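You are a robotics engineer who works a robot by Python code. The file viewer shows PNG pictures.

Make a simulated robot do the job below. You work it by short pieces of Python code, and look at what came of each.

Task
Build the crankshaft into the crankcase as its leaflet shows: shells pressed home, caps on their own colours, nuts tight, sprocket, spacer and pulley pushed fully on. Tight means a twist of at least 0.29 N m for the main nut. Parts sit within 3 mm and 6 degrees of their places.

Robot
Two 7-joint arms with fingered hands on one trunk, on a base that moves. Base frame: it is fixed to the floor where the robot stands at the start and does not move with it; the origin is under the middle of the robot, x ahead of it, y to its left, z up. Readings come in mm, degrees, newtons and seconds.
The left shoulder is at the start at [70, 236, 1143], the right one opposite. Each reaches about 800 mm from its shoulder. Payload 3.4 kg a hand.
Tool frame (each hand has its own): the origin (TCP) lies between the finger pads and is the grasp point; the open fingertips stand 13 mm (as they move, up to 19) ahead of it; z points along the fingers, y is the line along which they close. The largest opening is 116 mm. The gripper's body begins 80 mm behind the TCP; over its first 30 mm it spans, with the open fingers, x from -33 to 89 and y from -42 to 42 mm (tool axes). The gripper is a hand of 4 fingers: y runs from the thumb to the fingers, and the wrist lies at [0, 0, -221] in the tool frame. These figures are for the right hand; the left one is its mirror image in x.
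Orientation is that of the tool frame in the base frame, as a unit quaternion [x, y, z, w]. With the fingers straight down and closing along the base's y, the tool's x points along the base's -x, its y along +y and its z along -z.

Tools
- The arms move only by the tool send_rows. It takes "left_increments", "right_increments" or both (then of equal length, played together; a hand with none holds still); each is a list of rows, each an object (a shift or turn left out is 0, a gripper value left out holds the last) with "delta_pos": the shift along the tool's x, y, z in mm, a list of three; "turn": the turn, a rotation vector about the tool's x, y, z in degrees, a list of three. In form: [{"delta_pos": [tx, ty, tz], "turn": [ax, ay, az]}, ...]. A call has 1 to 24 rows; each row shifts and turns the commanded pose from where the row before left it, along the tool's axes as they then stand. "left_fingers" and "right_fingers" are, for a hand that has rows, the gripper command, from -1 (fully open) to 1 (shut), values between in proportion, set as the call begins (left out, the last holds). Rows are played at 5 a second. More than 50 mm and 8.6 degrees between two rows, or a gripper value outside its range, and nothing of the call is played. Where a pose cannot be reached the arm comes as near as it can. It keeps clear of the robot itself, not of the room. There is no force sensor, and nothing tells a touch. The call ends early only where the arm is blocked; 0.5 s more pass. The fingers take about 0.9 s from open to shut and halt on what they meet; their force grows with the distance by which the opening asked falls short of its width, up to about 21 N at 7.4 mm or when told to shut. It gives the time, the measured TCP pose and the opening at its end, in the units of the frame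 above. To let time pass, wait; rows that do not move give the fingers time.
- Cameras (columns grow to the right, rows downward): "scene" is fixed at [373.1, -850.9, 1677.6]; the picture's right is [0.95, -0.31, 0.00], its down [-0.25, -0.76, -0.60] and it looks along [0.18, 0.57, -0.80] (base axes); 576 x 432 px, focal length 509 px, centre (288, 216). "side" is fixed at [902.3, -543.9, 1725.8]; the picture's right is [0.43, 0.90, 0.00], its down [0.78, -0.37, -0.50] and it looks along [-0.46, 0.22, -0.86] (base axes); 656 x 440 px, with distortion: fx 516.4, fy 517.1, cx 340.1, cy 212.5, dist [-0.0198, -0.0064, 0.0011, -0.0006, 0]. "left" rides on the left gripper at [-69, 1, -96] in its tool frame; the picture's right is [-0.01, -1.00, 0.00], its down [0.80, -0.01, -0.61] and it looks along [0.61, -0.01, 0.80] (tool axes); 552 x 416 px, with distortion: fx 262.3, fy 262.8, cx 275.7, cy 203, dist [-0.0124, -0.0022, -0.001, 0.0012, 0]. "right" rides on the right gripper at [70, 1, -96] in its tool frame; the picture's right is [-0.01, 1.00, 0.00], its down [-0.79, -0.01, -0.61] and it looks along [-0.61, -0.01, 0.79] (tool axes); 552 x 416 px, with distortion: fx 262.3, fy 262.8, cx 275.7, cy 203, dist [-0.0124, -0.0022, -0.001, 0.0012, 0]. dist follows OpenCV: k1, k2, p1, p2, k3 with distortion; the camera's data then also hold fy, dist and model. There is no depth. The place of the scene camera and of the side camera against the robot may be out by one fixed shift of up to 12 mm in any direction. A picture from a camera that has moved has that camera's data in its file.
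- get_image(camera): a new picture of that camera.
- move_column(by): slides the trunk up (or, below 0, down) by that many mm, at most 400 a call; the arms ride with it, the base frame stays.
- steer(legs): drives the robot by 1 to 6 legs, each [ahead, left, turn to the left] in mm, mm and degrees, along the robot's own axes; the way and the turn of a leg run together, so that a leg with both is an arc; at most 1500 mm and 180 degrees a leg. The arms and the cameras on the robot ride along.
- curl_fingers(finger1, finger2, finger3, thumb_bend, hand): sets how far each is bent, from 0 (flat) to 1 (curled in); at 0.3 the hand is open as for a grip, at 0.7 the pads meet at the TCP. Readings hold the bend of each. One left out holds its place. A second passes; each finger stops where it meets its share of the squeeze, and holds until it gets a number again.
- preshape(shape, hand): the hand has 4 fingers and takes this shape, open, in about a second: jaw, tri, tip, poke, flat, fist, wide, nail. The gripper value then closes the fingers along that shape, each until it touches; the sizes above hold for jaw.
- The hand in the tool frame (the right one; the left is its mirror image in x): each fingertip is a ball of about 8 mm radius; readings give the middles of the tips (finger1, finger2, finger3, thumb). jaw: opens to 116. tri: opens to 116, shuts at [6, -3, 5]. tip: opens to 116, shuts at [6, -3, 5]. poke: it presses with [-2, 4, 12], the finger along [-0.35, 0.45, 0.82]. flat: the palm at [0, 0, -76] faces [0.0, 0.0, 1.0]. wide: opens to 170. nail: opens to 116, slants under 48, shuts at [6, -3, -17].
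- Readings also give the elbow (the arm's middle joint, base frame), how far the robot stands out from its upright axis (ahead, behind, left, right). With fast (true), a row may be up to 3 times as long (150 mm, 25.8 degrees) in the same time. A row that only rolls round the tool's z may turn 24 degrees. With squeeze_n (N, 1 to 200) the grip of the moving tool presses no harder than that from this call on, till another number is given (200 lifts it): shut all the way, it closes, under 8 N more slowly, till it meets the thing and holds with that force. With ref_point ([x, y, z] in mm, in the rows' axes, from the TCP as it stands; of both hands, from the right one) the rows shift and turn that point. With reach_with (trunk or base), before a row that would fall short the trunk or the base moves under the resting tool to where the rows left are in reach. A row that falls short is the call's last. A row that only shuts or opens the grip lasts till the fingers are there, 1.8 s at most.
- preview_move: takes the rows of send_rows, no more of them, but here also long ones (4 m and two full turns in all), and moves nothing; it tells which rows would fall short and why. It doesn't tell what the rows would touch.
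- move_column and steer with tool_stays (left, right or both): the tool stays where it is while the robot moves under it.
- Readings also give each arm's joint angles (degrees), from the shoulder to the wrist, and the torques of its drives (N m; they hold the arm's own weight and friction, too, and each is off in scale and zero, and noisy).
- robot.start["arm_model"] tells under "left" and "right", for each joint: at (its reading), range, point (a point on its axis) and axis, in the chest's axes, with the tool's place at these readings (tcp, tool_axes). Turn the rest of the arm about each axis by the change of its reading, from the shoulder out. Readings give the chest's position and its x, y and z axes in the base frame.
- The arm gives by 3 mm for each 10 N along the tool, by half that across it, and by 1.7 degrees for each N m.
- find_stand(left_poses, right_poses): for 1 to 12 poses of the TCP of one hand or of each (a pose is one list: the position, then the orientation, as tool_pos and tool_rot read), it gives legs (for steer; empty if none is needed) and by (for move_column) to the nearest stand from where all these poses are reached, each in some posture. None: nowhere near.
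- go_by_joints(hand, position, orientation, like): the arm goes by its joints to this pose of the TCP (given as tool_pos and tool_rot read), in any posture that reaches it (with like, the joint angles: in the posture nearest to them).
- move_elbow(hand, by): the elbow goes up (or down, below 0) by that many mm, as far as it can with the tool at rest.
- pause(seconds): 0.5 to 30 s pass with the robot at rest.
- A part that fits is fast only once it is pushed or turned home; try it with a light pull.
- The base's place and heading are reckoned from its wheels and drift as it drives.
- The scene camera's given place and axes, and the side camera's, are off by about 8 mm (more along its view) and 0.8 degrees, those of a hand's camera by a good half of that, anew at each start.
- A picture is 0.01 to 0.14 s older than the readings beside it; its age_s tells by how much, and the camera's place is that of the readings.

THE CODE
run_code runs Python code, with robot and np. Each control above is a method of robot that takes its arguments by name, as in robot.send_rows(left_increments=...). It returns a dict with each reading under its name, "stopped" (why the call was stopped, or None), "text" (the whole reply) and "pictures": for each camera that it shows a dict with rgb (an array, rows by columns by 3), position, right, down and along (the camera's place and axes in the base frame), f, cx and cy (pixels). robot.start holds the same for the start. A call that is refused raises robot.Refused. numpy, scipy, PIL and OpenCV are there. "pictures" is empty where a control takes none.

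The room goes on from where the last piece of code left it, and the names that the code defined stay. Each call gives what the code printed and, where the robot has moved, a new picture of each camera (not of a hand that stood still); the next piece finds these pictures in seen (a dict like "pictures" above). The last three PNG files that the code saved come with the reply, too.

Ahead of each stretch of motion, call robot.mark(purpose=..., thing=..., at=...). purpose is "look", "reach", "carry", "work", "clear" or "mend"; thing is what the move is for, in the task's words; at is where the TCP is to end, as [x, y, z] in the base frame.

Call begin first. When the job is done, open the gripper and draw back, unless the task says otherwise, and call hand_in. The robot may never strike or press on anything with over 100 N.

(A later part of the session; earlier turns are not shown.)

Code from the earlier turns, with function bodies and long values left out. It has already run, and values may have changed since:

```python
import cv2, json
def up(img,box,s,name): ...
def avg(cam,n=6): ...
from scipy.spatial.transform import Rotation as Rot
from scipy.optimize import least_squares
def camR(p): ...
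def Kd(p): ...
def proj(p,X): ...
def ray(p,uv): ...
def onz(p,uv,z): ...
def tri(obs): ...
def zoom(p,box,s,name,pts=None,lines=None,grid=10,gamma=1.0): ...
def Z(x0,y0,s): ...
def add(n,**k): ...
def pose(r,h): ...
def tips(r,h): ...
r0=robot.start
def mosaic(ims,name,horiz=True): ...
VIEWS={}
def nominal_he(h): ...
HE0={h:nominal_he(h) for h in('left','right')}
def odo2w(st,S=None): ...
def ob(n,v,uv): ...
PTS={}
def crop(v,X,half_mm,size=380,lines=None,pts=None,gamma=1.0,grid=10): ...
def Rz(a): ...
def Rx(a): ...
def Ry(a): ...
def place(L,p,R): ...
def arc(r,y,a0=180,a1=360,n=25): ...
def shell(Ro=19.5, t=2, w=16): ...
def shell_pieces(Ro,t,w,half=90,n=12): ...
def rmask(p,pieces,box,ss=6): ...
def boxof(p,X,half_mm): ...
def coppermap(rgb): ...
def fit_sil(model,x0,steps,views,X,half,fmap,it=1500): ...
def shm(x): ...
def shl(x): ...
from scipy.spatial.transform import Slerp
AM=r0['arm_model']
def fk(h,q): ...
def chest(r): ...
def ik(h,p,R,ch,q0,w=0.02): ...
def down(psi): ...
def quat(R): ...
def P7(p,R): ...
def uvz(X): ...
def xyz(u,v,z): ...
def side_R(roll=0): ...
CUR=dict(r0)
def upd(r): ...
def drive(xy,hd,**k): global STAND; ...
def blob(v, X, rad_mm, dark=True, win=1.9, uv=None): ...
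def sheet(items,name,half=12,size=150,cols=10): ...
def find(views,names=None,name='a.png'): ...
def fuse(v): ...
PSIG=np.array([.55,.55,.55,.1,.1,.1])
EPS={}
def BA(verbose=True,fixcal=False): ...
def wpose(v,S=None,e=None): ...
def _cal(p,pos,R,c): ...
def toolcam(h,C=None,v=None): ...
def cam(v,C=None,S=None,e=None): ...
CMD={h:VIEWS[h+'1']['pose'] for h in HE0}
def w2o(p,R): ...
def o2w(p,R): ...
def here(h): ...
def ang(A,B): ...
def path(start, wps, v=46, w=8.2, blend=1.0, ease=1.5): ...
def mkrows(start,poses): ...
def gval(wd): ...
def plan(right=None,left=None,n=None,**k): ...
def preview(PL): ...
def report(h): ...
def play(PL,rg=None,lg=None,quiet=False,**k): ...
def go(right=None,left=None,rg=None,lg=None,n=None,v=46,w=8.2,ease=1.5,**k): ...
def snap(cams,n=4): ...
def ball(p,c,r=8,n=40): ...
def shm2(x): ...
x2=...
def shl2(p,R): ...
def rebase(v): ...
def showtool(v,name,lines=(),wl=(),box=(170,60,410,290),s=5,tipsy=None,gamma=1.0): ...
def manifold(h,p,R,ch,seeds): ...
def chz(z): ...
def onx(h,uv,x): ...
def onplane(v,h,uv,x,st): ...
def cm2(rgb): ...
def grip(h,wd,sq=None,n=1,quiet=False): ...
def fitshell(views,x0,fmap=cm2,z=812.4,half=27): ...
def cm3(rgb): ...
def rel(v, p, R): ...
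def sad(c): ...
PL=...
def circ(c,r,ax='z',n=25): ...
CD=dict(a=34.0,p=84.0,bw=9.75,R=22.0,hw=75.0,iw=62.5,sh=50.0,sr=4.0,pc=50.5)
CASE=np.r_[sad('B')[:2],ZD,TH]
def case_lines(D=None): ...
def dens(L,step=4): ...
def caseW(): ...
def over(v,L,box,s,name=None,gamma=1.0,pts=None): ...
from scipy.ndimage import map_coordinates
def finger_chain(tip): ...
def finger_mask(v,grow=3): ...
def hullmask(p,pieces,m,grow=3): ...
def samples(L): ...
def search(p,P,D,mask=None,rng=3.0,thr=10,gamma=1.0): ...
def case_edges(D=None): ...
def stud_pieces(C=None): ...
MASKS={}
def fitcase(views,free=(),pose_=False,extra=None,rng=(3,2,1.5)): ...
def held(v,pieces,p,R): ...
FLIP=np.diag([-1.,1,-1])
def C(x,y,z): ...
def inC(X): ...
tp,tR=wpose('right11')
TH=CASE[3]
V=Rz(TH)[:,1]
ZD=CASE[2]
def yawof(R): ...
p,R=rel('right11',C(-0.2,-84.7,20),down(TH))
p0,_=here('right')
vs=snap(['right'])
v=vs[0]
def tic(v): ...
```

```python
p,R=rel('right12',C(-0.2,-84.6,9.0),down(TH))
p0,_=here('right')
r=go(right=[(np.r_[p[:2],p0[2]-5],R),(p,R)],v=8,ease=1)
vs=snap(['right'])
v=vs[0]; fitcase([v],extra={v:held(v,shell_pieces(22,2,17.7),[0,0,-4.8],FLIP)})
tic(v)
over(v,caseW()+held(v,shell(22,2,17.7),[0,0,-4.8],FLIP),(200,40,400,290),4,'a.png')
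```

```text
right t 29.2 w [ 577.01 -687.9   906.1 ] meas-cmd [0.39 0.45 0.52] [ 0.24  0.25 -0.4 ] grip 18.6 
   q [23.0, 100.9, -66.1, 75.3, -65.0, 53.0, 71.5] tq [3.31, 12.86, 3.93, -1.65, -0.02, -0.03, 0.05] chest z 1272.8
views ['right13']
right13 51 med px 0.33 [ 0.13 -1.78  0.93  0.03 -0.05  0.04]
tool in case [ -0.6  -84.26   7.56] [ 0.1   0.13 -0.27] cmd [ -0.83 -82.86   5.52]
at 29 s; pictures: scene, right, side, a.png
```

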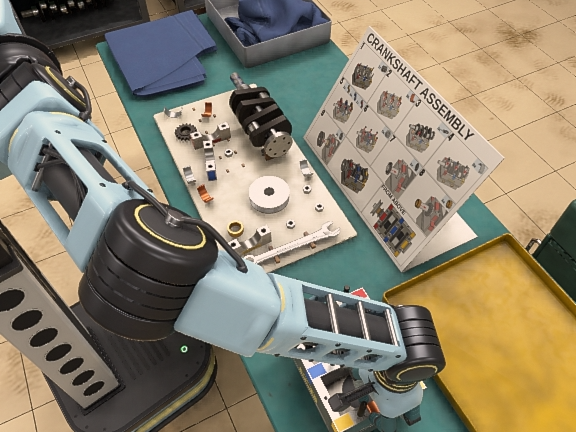

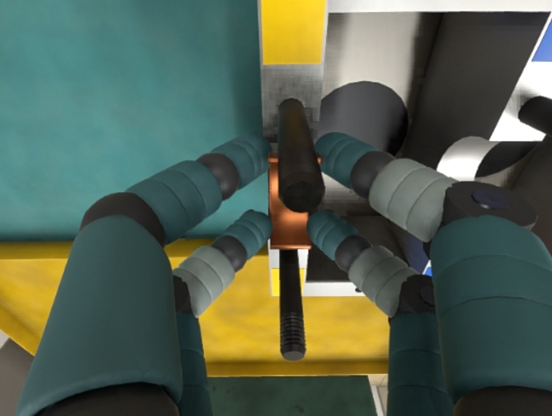

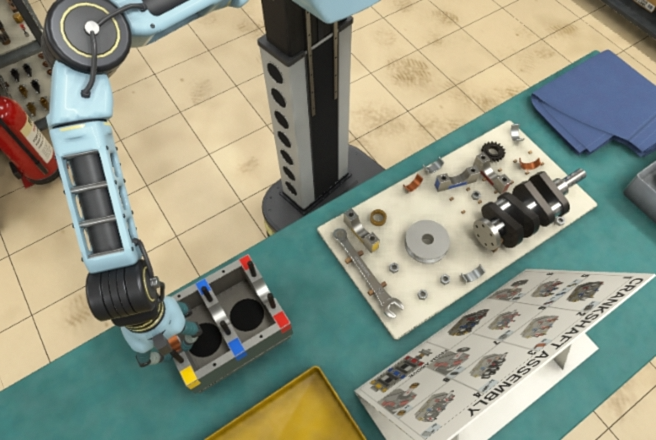

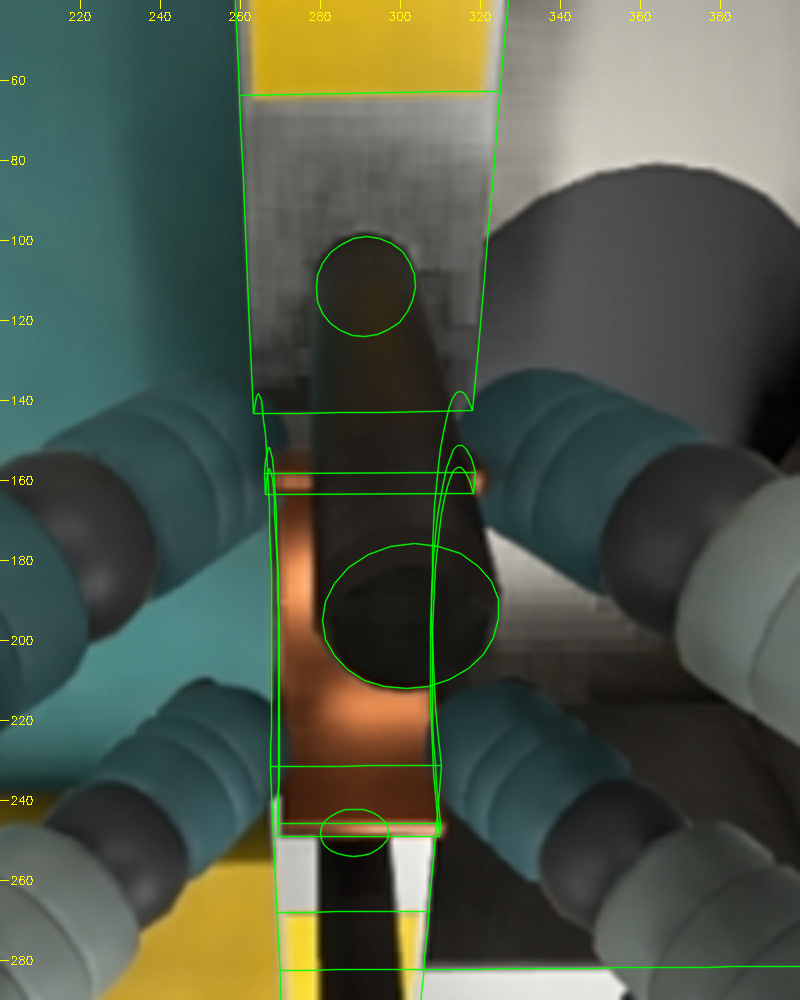

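```python
grip('right',30,n=1)
vs=snap(['right','side','scene'])
v=vs[0]; fitcase([v]); tic(v)
A=over(v,place(shell(22,2,17.7),C(0,-84,0),Rz(TH)),(220,110,370,290),5,gamma=0.8)
B=zoom(VIEWS[v]['pic'],(220,110,370,290),5,None,gamma=0.8,grid=20)
mosaic([A,B],'a.png')
```

```text
right t 30.4 w [ 577.12 -687.6   905.8 ] meas-cmd [0.49 0.75 0.22] [ 0.24  0.25 -0.4 ] grip 30.4 
   q [23.0, 100.9, -66.1, 75.4, -65.1, 52.9, 71.6] tq [3.8, 13.44, 4.18, -1.88, 0.02, 0.01, 0.01] chest z 1272.8
   tips [[19.1, 22.4, 3.4], [-18.8, 23.6, 4.1], [-19.4, -22.0, 4.2], [18.6, -21.7, 4.1]]
views ['right14', 'side14', 'scene14']
right14 74 med px 0.30 [ 0.09 -1.76  0.82  0.06 -0.02  0.03]
tool in case [ -0.53 -83.95   7.17] [ 0.13  0.13 -0.28] cmd [ -0.83 -82.86   5.52]
at 30 s; pictures: scene, right, side, a.png
```

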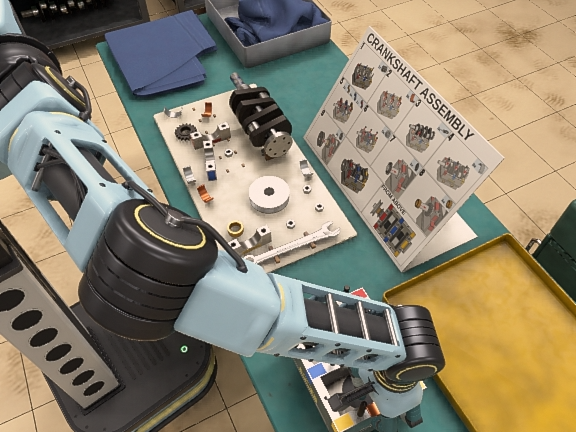

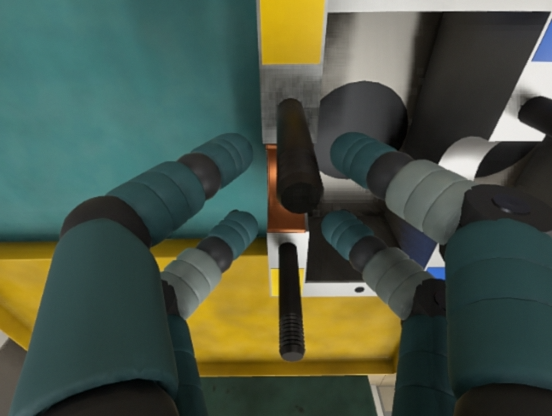

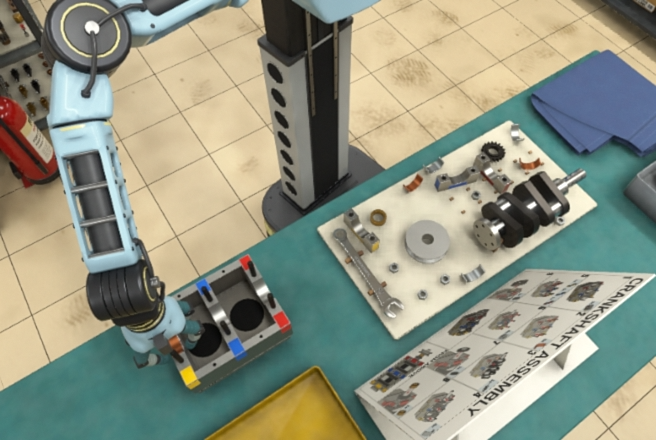

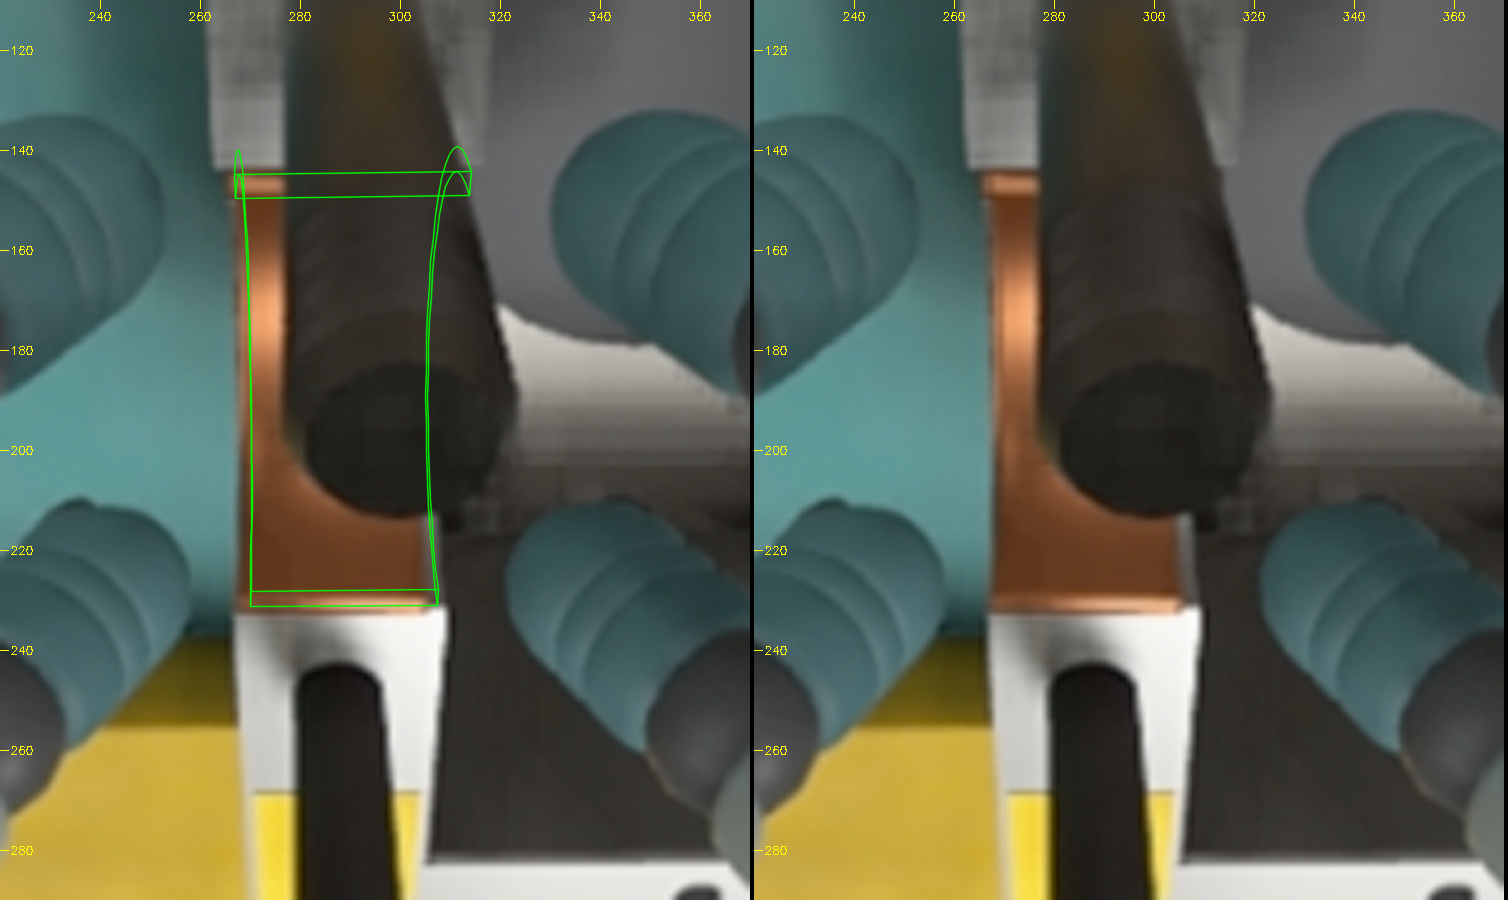

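```python
def jac(h,st=None):
    st=st or CUR; p,R,J=fk(h,st[h+'_joint angles']); c=chest(st)[1]
    return np.array([np.r_[c@np.cross(a,p-pt)/1000,c@a] for pt,a in J]).T
def force(h,ref,st=None):
    st=st or CUR; d=np.array(st[h+'_joint torques'])-np.array(ref[h+'_joint torques']); J=jac(h,st)
    w=1/np.array([.5,.5,.3,.25,.08,.06,.03])
    F=np.linalg.lstsq(np.r_[J.T*w[:,None],np.diag([.02,.02,.02,1,1,1])],np.r_[d*w,np.zeros(6)],rcond=None)[0]
    print('   push on the world F',F[:3],'M',F[3:]); return F
robot.mark(purpose='work',thing='first lower shell',at=C(19,-84.5,-8).tolist())
p,R=rel('right14',C(19,-84.6,7),down(TH))
go(right=[(p,R)],v=15,ease=1)
r=upd(robot.curl_fingers(finger1=0.7,thumb_bend=0.7,hand='right')); print(CUR['right_fingertips'],CUR['right_bend'])
ref=dict(CUR)
go(right=[(p+[0,0,-13],R)],v=8,ease=1); force('right',ref); print(CUR['right_fingertips'])
vs=snap(['right']); v=vs[0]; fitcase([v]); tic(v)
showtool(v,'a.png',wl=place(shell(22,2,17.7),C(0,-84,0),Rz(TH)),s=4,gamma=0.8)
```

```text
right t 31.6 w [ 595.52 -685.79  906.  ] meas-cmd [-0.55  0.68  0.58] [ 0.05 -0.09 -0.11] grip 30.2 
   q [23.7, 97.0, -62.5, 71.0, -68.5, 56.2, 71.8] tq [4.64, 12.84, 4.67, -1.41, -0.02, 0.02, 0.05] chest z 1272.8
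[[18.0, 20.7, 4.5], [-18.8, 23.6, 4.1], [-19.1, -23.0, 4.0], [19.4, -21.1, 5.1]] [0.61, 0.6, 0.6, 0.61]
right t 33.7 w [ 595.92 -685.99  891.9 ] meas-cmd [-0.15  0.48 -0.52] [ 0.06 -0.21 -0.11] grip 21.2 
   q [23.1, 95.2, -62.9, 69.5, -68.6, 55.0, 71.4] tq [4.26, 13.16, 4.47, -1.83, -0.05, 0.05, -0.03] chest z 1272.8
   push on the world F [ 1.17 -0.15 -0.39] M [-0.02  0.27  0.04]
[[19.7, 19.7, 4.4], [-18.8, 23.6, 4.1], [-19.1, -23.0, 4.0], [19.8, -17.8, 3.5]]
views ['right15']
right15 45 med px 0.20 [-0.34 -1.41  1.33 -0.01  0.08 -0.04]
tool in case [ 18.5  -84.69  -6.46] [-0.19 -0.22  0.25] cmd [ 18.7  -83.5   -7.65]
at 34 s; pictures: scene, right, side, a.png
```

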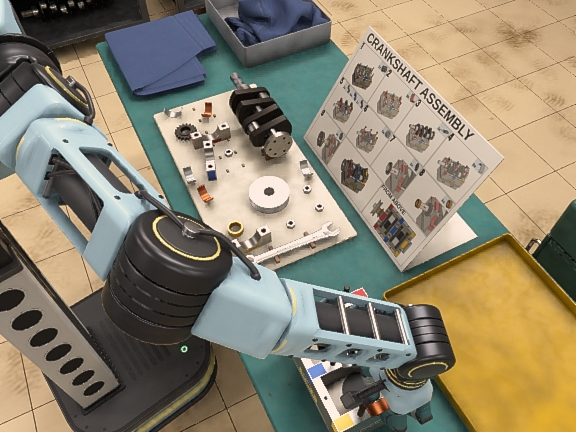

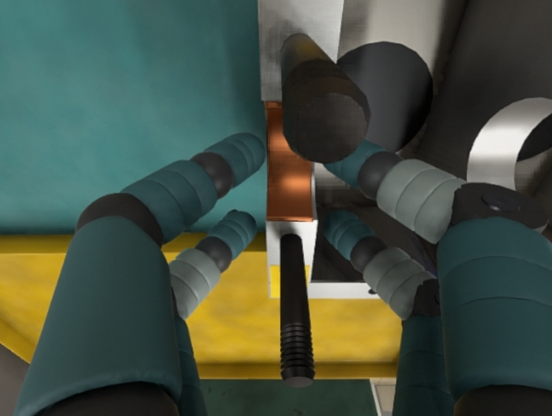

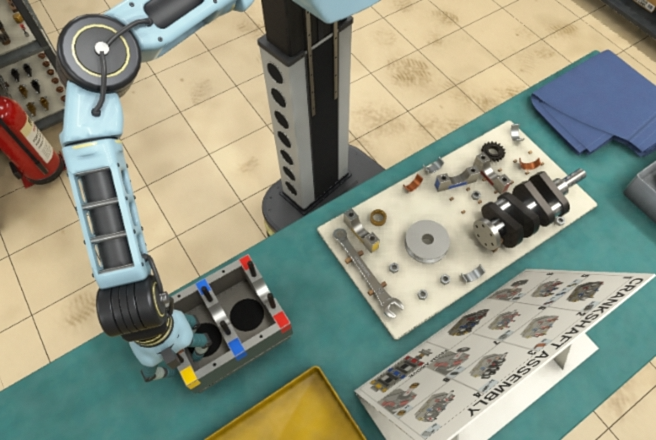

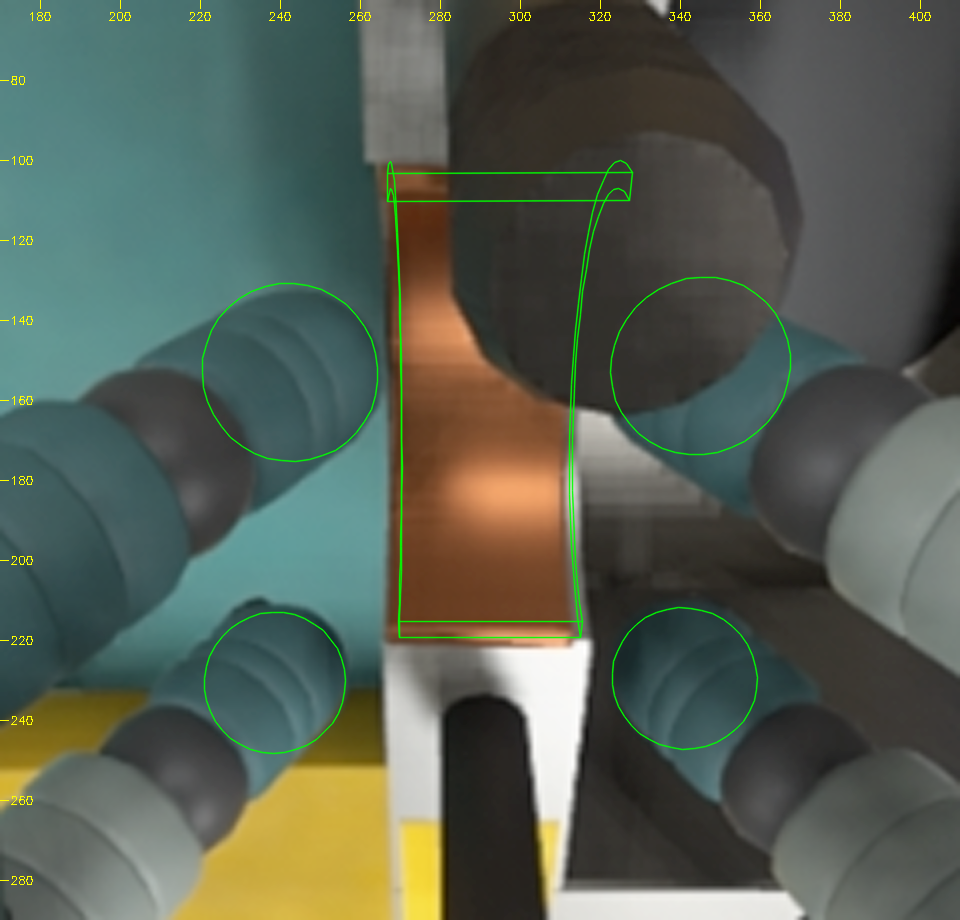

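```python
go(right=[(p+[0,0,-7],R)],v=8,ease=0.5,squeeze_n=15); print(CUR['right_fingertips'],CUR['right_bend'])
r=upd(robot.curl_fingers(finger1=0.7,thumb_bend=0.7,hand='right')); print(CUR['right_fingertips'],CUR['right_bend'])
vs=snap(['right']); v=vs[0]; fitcase([v]); tic(v)
showtool(v,'a.png',s=3,gamma=0.8)
```

```text
right t 34.6 w [ 597.72 -687.    898.5 ] meas-cmd [ 1.65 -0.52  0.08] [ 0.06 -0.21 -0.11] grip 1.1 
   q [23.3, 96.0, -62.6, 70.0, -68.6, 55.6, 71.5] tq [4.85, 13.85, 4.47, -1.63, 0.07, 0.09, 0.0] chest z 1272.8
[[18.6, 9.0, 5.0], [-18.8, 23.6, 4.1], [-19.1, -23.0, 4.0], [19.6, -7.5, 4.1]] [0.7, 0.6, 0.6, 0.71]
[[19.1, 8.0, 4.2], [-18.8, 23.6, 4.1], [-19.1, -23.0, 4.0], [18.6, -7.3, 4.5]] [0.7, 0.6, 0.6, 0.71]
views ['right16']
right16 45 med px 0.22 [-0.35 -0.97  0.33  0.04  0.04 -0.02]
tool in case [ 19.3  -85.21  -0.34] [-0.11 -0.29  0.25] cmd [ 18.7  -83.5   -1.65]
at 36 s; pictures: scene, right, side, a.png
```

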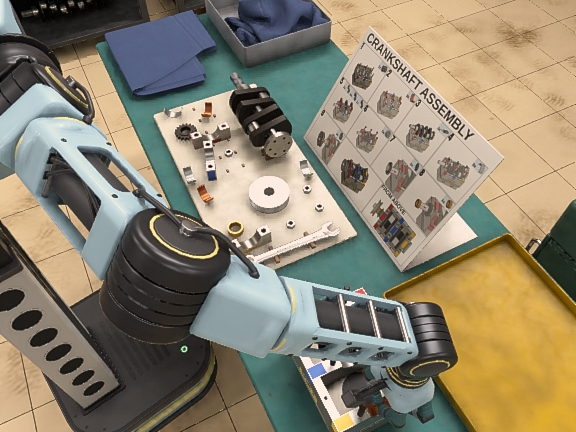

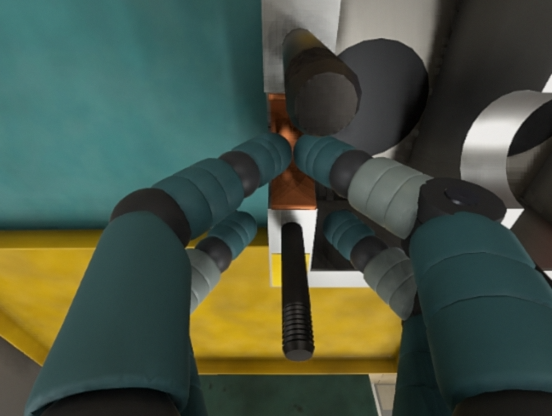

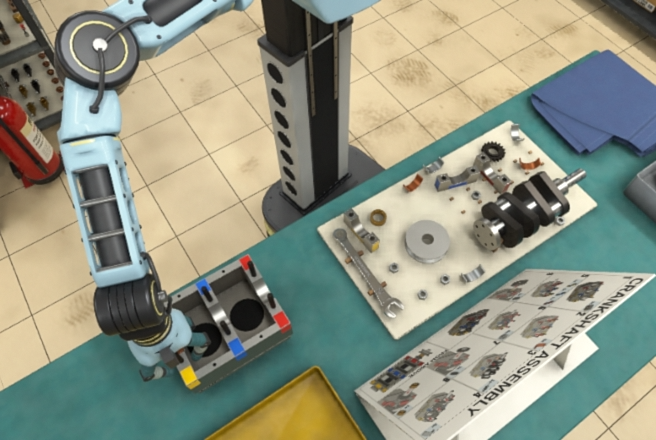

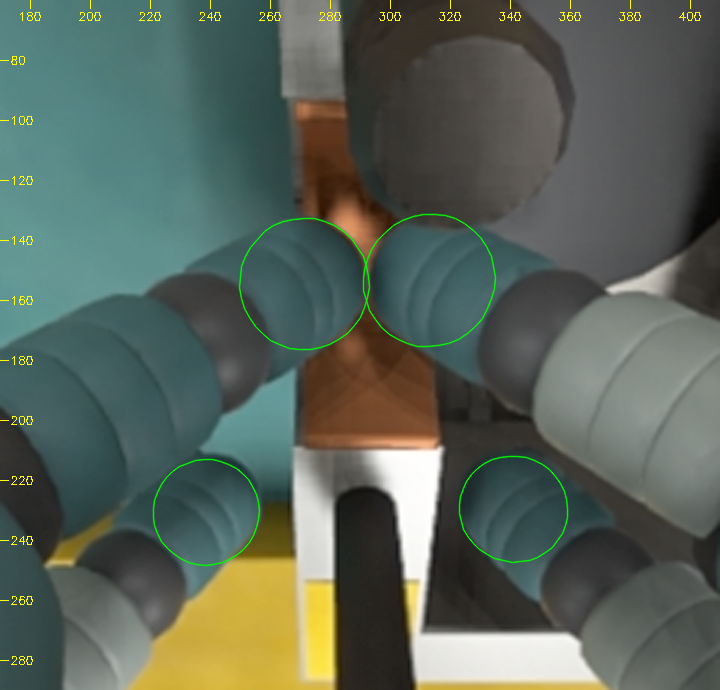

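```python
ref=dict(CUR)
p,R=rel('right16',C(19,-84.3,-13.5),down(TH))
go(right=[(p,R)],v=5,ease=1); force('right',ref); print(CUR['right_fingertips'])
vs=snap(['right']); v=vs[0]; fitcase([v]); tic(v)
showtool(v,'a.png',wl=place(shell(22.2,2,17.7),C(0,-84,0),Rz(TH)),s=4,gamma=0.8)
```

```text
right t 36.9 w [ 596.73 -684.89  891.7 ] meas-cmd [1.07 0.73 6.44] [-0.22  0.3   0.02] grip 1.0 
   q [23.2, 94.2, -62.2, 68.4, -69.6, 56.4, 71.6] tq [1.27, 5.74, 0.62, 0.75, 0.42, 0.47, 0.05] chest z 1272.9
   push on the world F [  1.45   1.18 -16.28] M [ 0.26  0.69 -0.03]
[[18.2, 7.0, 3.9], [-18.8, 23.6, 4.1], [-19.1, -23.0, 4.0], [18.6, -9.3, 4.4]]
views ['right17']
right17 46 med px 0.18 [-0.76 -1.26  1.45  0.02  0.07 -0.06]
tool in case [ 18.33 -83.4   -6.08] [-0.33  0.4   0.15] cmd [ 18.4 -82.6 -14.8]
at 37 s; pictures: scene, right, side, a.png
```

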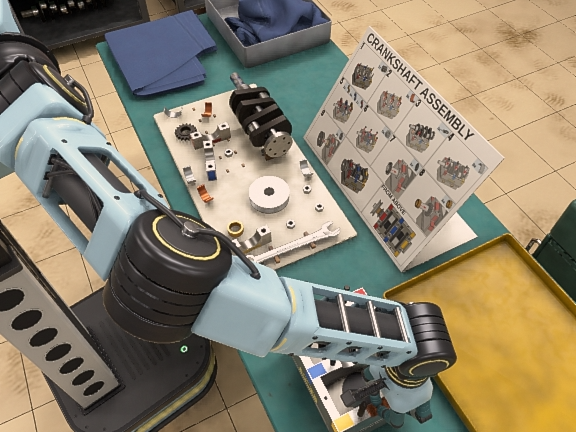

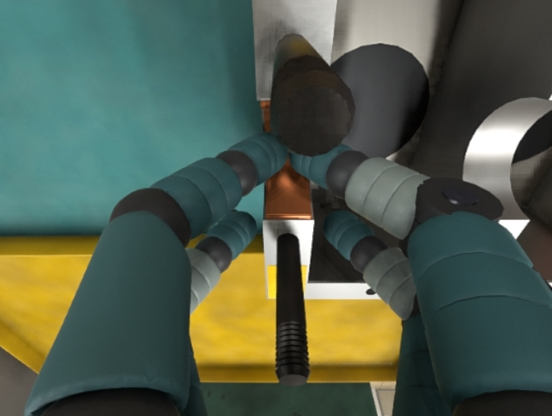

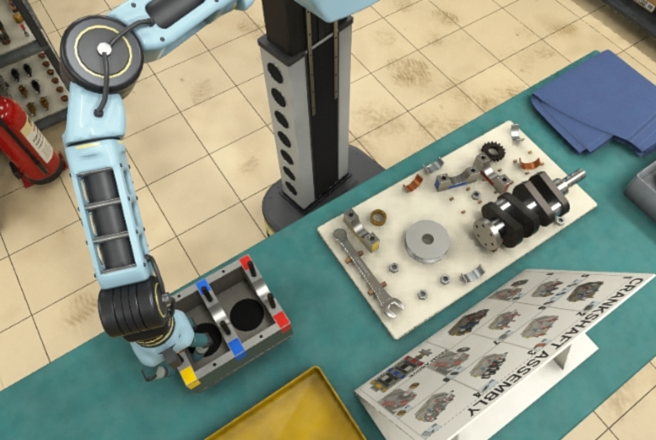

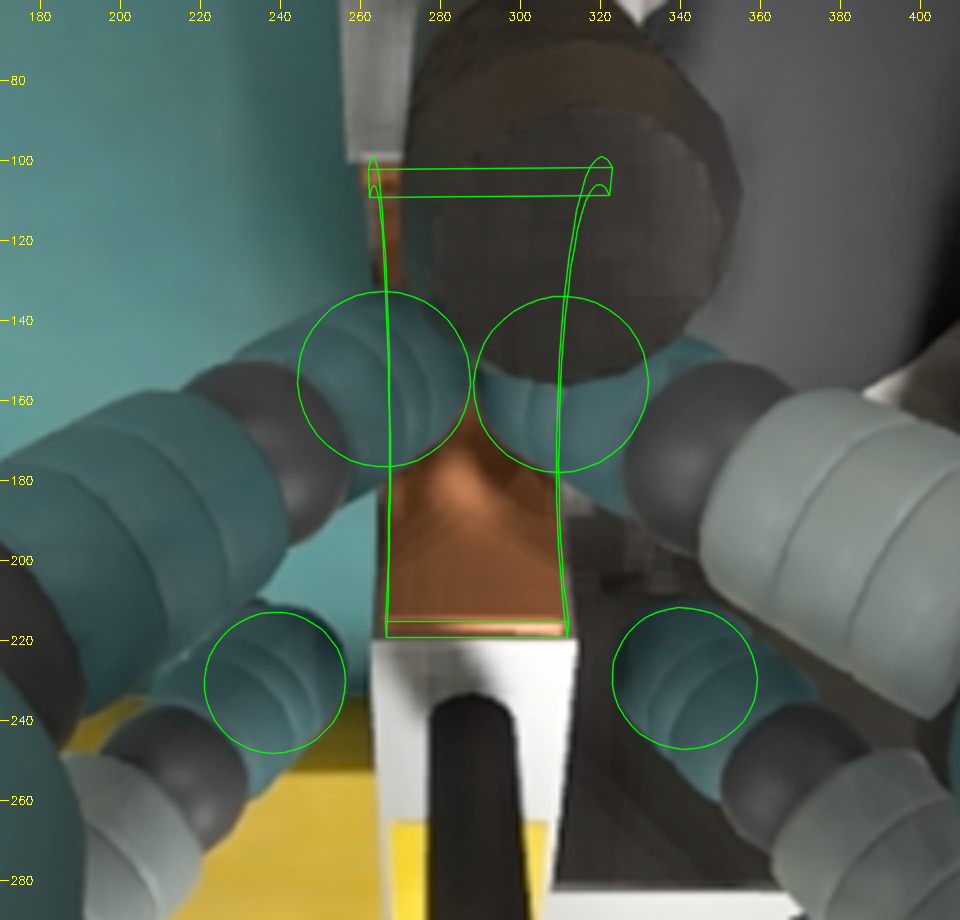

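```python
p0,R0=here('right')
go(right=[(p0+[0,0,5.0],R0),(p0+[0,0,5.0]-3.5*V,R0)],v=3,ease=0.5); force('right',ref); print(CUR['right_fingertips'])
vs=snap(['right']); v=vs[0]; fitcase([v]); tic(v)
ims=[over(w,place(shell(22.2,2,17.7),C(0,-84,0),Rz(TH))[4:],(250,85,340,235),5.5,gamma=0.8) for w in('right15','right17',v)]
mosaic(ims,'a.png')
```

```text
right t 38.4 w [ 594.82 -687.48  892.6 ] meas-cmd [-1.3   1.6   2.34] [0.11 0.43 0.14] grip 1.5 
   q [23.2, 94.2, -62.2, 67.5, -68.7, 56.8, 70.6] tq [2.81, 10.88, 2.16, -2.12, -0.52, -0.17, -0.07] chest z 1272.7
   push on the world F [ 3.12 -4.19 -9.35] M [0.32 0.63 0.1 ]
[[19.1, 7.6, 5.3], [-18.8, 23.6, 4.1], [-19.1, -23.0, 4.0], [18.4, -8.4, 4.0]]
views ['right18']
right18 45 med px 0.17 [ 0.26 -1.54  1.53  0.    0.04 -0.08]
tool in case [ 18.25 -85.51  -4.97] [0.01 0.52 0.09] cmd [ 18.4 -86.1  -9.8]
at 38 s; pictures: scene, side, a.png
```

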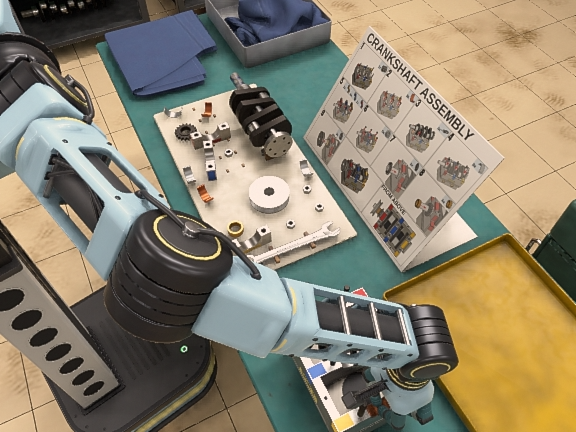

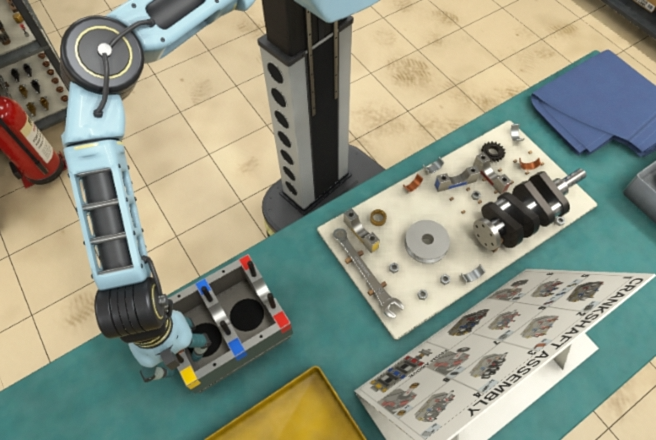

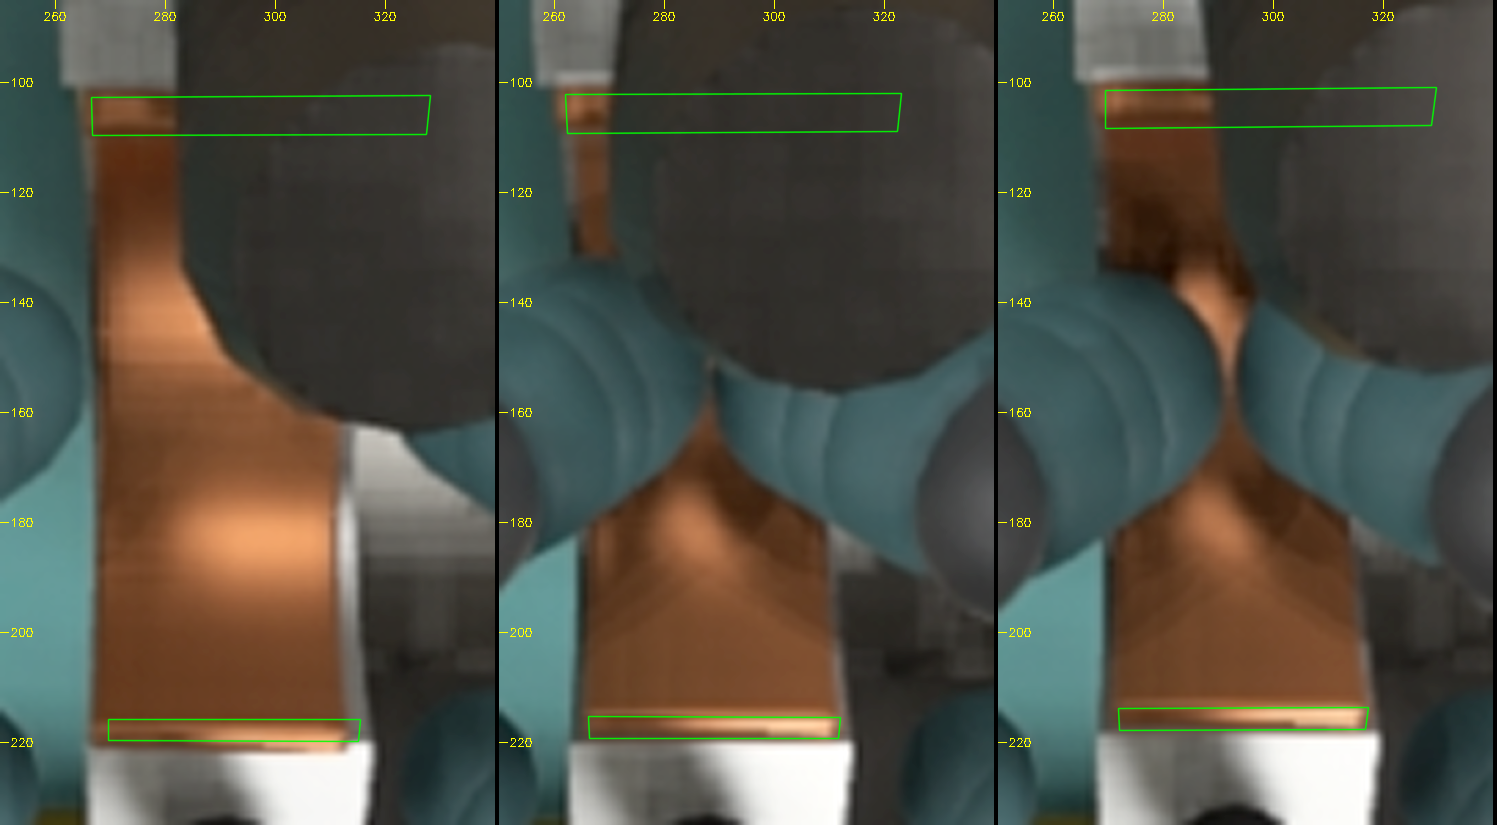

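```python
def gbj(h,p,R,seed,check=True,dry=False,w=0.02):
    pt,Rt=w2o(p,R); ch=chest(CUR); qt,e=ik(h,pt,Rt,ch,np.array(seed,float),w=w); qn=np.array(CUR[h+'_joint angles'])
    print('like',qt.round(0),'err %.1f'%e)
    if check:
        print('  way',[tuple(int(x) for x in uvz(ch[0]+ch[1]@fk(h,qn+(qt-qn)*s)[0])) for s in np.linspace(0,1,9)])
    if dry: return
    r=upd(robot.go_by_joints(hand=h,position=pt.tolist(),orientation=quat(Rt),like=qt.round(1).tolist())); CMD[h]=(pt,Rt); report(h); return r
robot.mark(purpose='clear',thing='first lower shell',at=C(19,-84,100).tolist())
p0,R0=here('right')
go(right=[(p0+[0,0,12],R0,10),(np.r_[p0[:2],ZD+75],R0),(np.r_[p0[:2]+30*V[:2],ZD+100],R0)],rg=31)
vs=snap(['right']); v=vs[0]; fitcase([v]); tic(v)
gbj('right',np.r_[x2[:2],900],down(x2[2]),[40,38,-70,120,-130,95,80],dry=True)
over(v,place(shell(22.2,2,17.7),C(0,-84,0),Rz(TH)),(160,40,330,190),5,'a.png')
```

```text
right t 40.0 w [ 590.65 -658.66  999.2 ] meas-cmd [-1.6   0.66 -0.86] [-0.1   0.19  0.14] grip 31.6 
   q [29.3, 109.8, -58.8, 85.4, -68.8, 64.9, 78.9] tq [4.28, 12.55, 5.36, -1.59, 0.09, 0.09, 0.0] chest z 1273.9
views ['right19']
right19 126 med px 0.15 [ 0.25 -0.88  1.14  0.03 -0.02  0.01]
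tool in case [ 17.44 -56.28 100.73] [-0.2   0.19  0.25] cmd [ 18.4 -56.1 100. ]
like [  39.   39.  -71.  124. -130.   97.   81.] err 0.0
  way [(502, -727, 1002), (492, -659, 944), (479, -590, 901), (466, -521, 872), (454, -453, 856), (443, -386, 850), (432, -321, 856), (419, -256, 872), (404, -194, 899)]
at 40 s; pictures: scene, right, side, a.png
```

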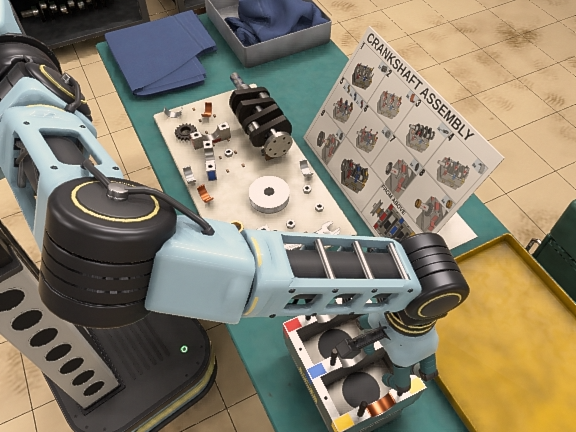

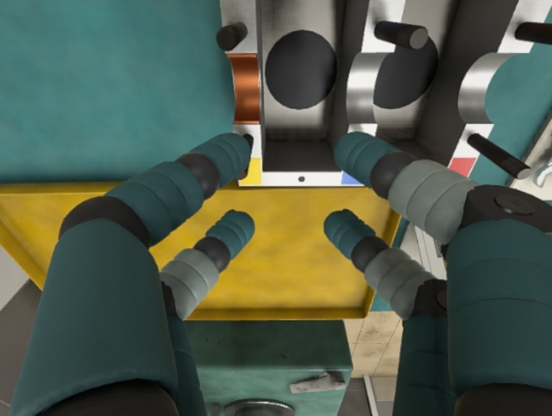

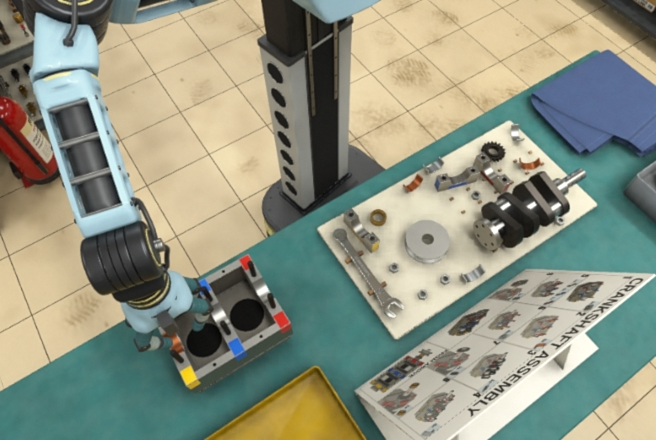

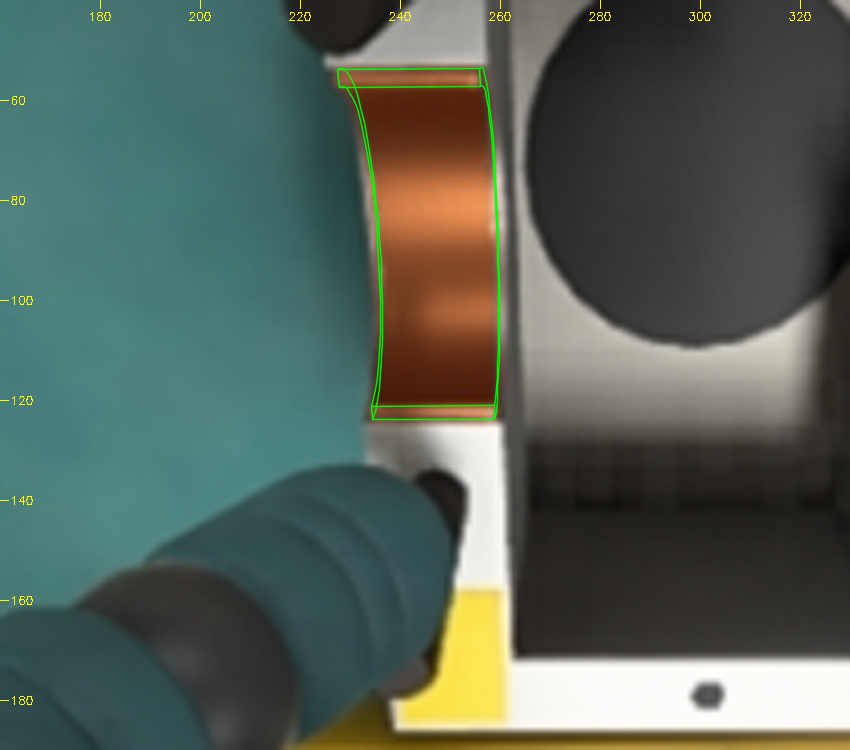

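```python
def simq(h,q,poses,ch,k=0.0,qref=None,W=None):
    q=np.array(q,float); lo,hi=np.array(AM[h]['range']).T; out=[]
    p0,R0,_=fk(h,q); prev=None
    for p,R in poses:
        pc=ch[1].T@(p-ch[0]); Rc=ch[1].T@R
        for it in range(8):
            a,b,Jl=fk(h,q); J=np.array([np.r_[np.cross(ax,a-pt)/1000,ax*0.3] for pt,ax in Jl]).T
            e=np.r_[(pc-a)/1000,0.3*Rot.from_matrix(Rc@b.T).as_rotvec()]/(8-it if it<6 else 1)
            Wi=np.eye(7) if W is None else np.diag(1/np.array(W,float))
            Jp=Wi@J.T@np.linalg.inv(J@Wi@J.T+1e-6*np.eye(6)); dq=Jp@e
            if k: dq+=(np.eye(7)-Jp@J)@np.radians(qref-q)*k/8
            q=np.clip(q+np.degrees(dq),lo,hi)
        out.append(q.copy())
    return out
def lin(a,b,n=14):
    sl=Slerp([0,1],Rot.from_matrix([a[1],b[1]])); return [(a[0]+(b[0]-a[0])*s,sl(s).as_matrix()) for s in np.linspace(0,1,n+1)[1:]]
s1,s2=VIEWS['right1']['state'],VIEWS['right2']['state']; s3,s4=VIEWS['right10']['state'],VIEWS['right11']['state']
P1=lin(pose(s1,'right'),pose(s2,'right')); P2=PL['right']
lo,hi=np.array(AM['right']['range']).T
for k,qref in[(0,None),(0.1,np.array(r0['right_joint angles'])),(0.1,(lo+hi)/2),(0.3,(lo+hi)/2)]:
    print(k,simq('right',s1['right_joint angles'],P1,chest(s1),k,qref)[-1].round(0),simq('right',s3['right_joint angles'],P2,chest(s3),k,qref)[-1].round(0))
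print('real',s2['right_joint angles'],s4['right_joint angles'])
PL2=plan(right=[(xyz(450,-480,1000),down(45)),(np.r_[x2[:2],930],down(x2[2])),(np.r_[x2[:2],860],down(x2[2]),30)])
for k,qref in[(0,None),(0.1,np.array(r0['right_joint angles'])),(0.1,(lo+hi)/2),(0.3,(lo+hi)/2)]:
    print(k,[q.round(0) for q in simq('right',CUR['right_joint angles'],PL2['right'],chest(CUR),k,qref)[5::5]])
```

```text
0 [  47.   44.  -51.  131. -110.  113.   78.] [ 29. 108. -65.  79. -65.  61.  72.]
0.1 [  49.   46.  -54.  131. -109.  111.   79.] [ 34. 107. -67.  79. -67.  62.  72.]
0.1 [-37. 147.  31. 131. -62.  43.  73.] [ 10. 112. -55.  79. -54.  55.  67.]
0.3 [-32. 147.  26. 131. -53.  37.  66.] [-13. 120. -48.  79. -33.  47.  57.]
real [-48.2, 140.5, 42.9, 131.6, -75.5, 57.7, 80.6] [26.0, 108.9, -62.8, 79.8, -63.9, 60.2, 71.3]
0 [array([ 28., 113., -50., 131., -86.,  62.,  93.]), array([  28.,   63.,  -48.,  138., -118.,   97.,   92.]), array([  33.,   38.,  -69.,  121., -136.,   95.,   77.])]
0.1 [array([ 31., 112., -52., 131., -87.,  63.,  93.]), array([  30.,   64.,  -50.,  138., -118.,   96.,   93.]), array([  36.,   38.,  -72.,  121., -135.,   94.,   79.])]
0.1 [array([  8., 124., -37., 131., -78.,  50.,  91.]), array([-48., 137.,  23., 138., -95.,  46., 107.]), array([ -66.,  147.,   40.,  124., -106.,   45.,  108.])]
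0.3 [array([-13., 146., -31., 131., -50.,  27.,  74.]), array([-34., 147.,   5., 138., -38.,  11.,  68.]), array([-57., 147.,  12., 125., -11.,  -5.,  39.])]
at 40 s; pictures: none, as the robot has not moved
```

```python
robot.mark(purpose='reach',thing='second lower shell',at=[424.6,-141.8,807.5])
go(right=[(xyz(450,-480,1000),down(45)),(np.r_[x2[:2],930],down(x2[2])),(np.r_[x2[:2],850],down(x2[2]),30)])
vs=snap(['right','side']); v=vs[0]
y=fitshell([v],[*x2[:3],0],cm3); tp,tR=wpose(v); print('shell in tool',tR.T@(np.r_[y[:2],812.4]-tp),yawof(tR))
showtool(v,'a.png',wl=place(shell(22,2,17.7),np.r_[y[:2],812.4],Rz(y[2])@Ry(y[3])),s=3)
```

```text
right t 44.9 w [ 426.22 -140.01  852.  ] meas-cmd [1.63 1.77 2.  ] [-0.02  0.16  0.04] grip 31.6 
   q [31.6, 36.9, -70.0, 118.3, -138.0, 93.3, 76.7] tq [7.07, 1.73, 3.9, 4.55, 0.02, -0.03, 0.01] chest z 1272.0
views ['right20', 'side20']
shell [ 424.35 -140.68  105.03    1.67] 14.5
shell in tool [ 0.48  2.71 39.43] 104.78082807501167
at 45 s; pictures: scene, right, side, a.png
```

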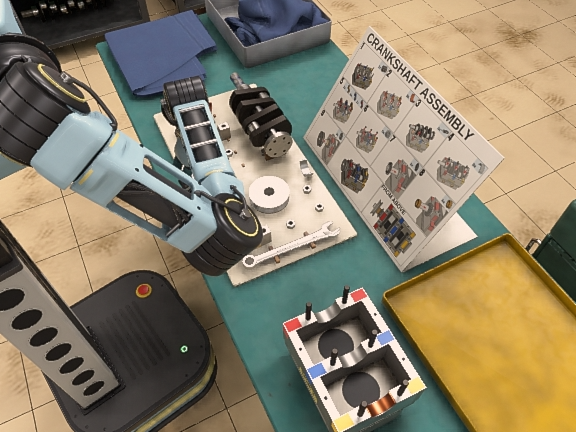

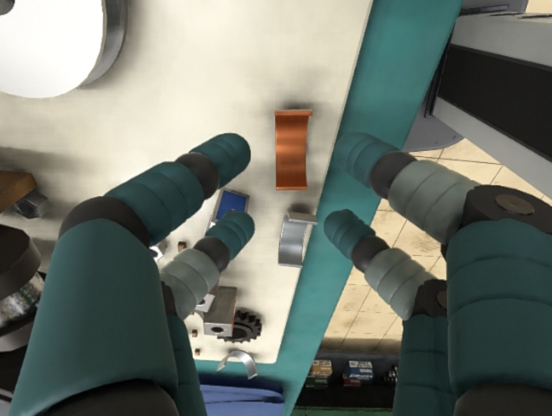

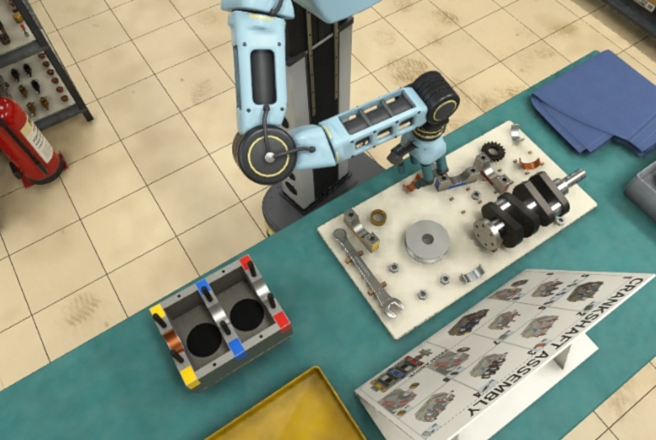

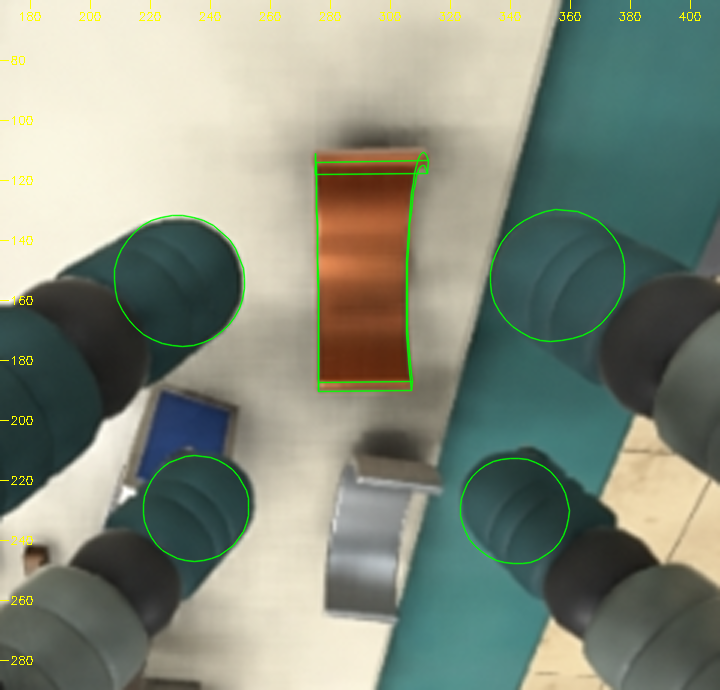

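```python
def shell_in_tool(v,y,fmap=cm3):
    y=fitshell([v],y,fmap); tp,tR=wpose(v); d=tR.T@(np.r_[y[:2],812.4]-tp); print('shell in tool',d,'dyaw',round(y[2]-yawof(tR),1)); return y,d
G=np.r_[y[:2],807.0]; RG=down(y[2])
go(right=[(G+[0,0,25],RG),(G,RG)],v=10,ease=1.5)
vs=snap(['right']); v=vs[0]; y,d=shell_in_tool(v,y)
if np.abs(d-[0,0,-4.8]).max()<1.0:
    grip('right',13,sq=3,n=2); v=snap(['right'])[0]
showtool(v,'a.png',lines=place(shell(22,2,17.7),np.array([0,0,-4.8]),FLIP),s=3)
```

```text
right t 46.5 w [ 425.52 -140.4   807.9 ] meas-cmd [1.16 0.28 0.9 ] [-0.02  0.16 -0.18] grip 31.6 
   q [29.2, 35.7, -72.5, 111.7, -141.7, 87.0, 74.8] tq [7.13, 0.82, 3.35, 4.44, -0.05, -0.05, 0.06] chest z 1272.0
views ['right21']
shell [ 424.15 -140.55  105.15    1.71] 36.9
shell in tool [ 0.2   2.1  -4.45] dyaw 0.3
at 47 s; pictures: scene, right, side, a.png
```

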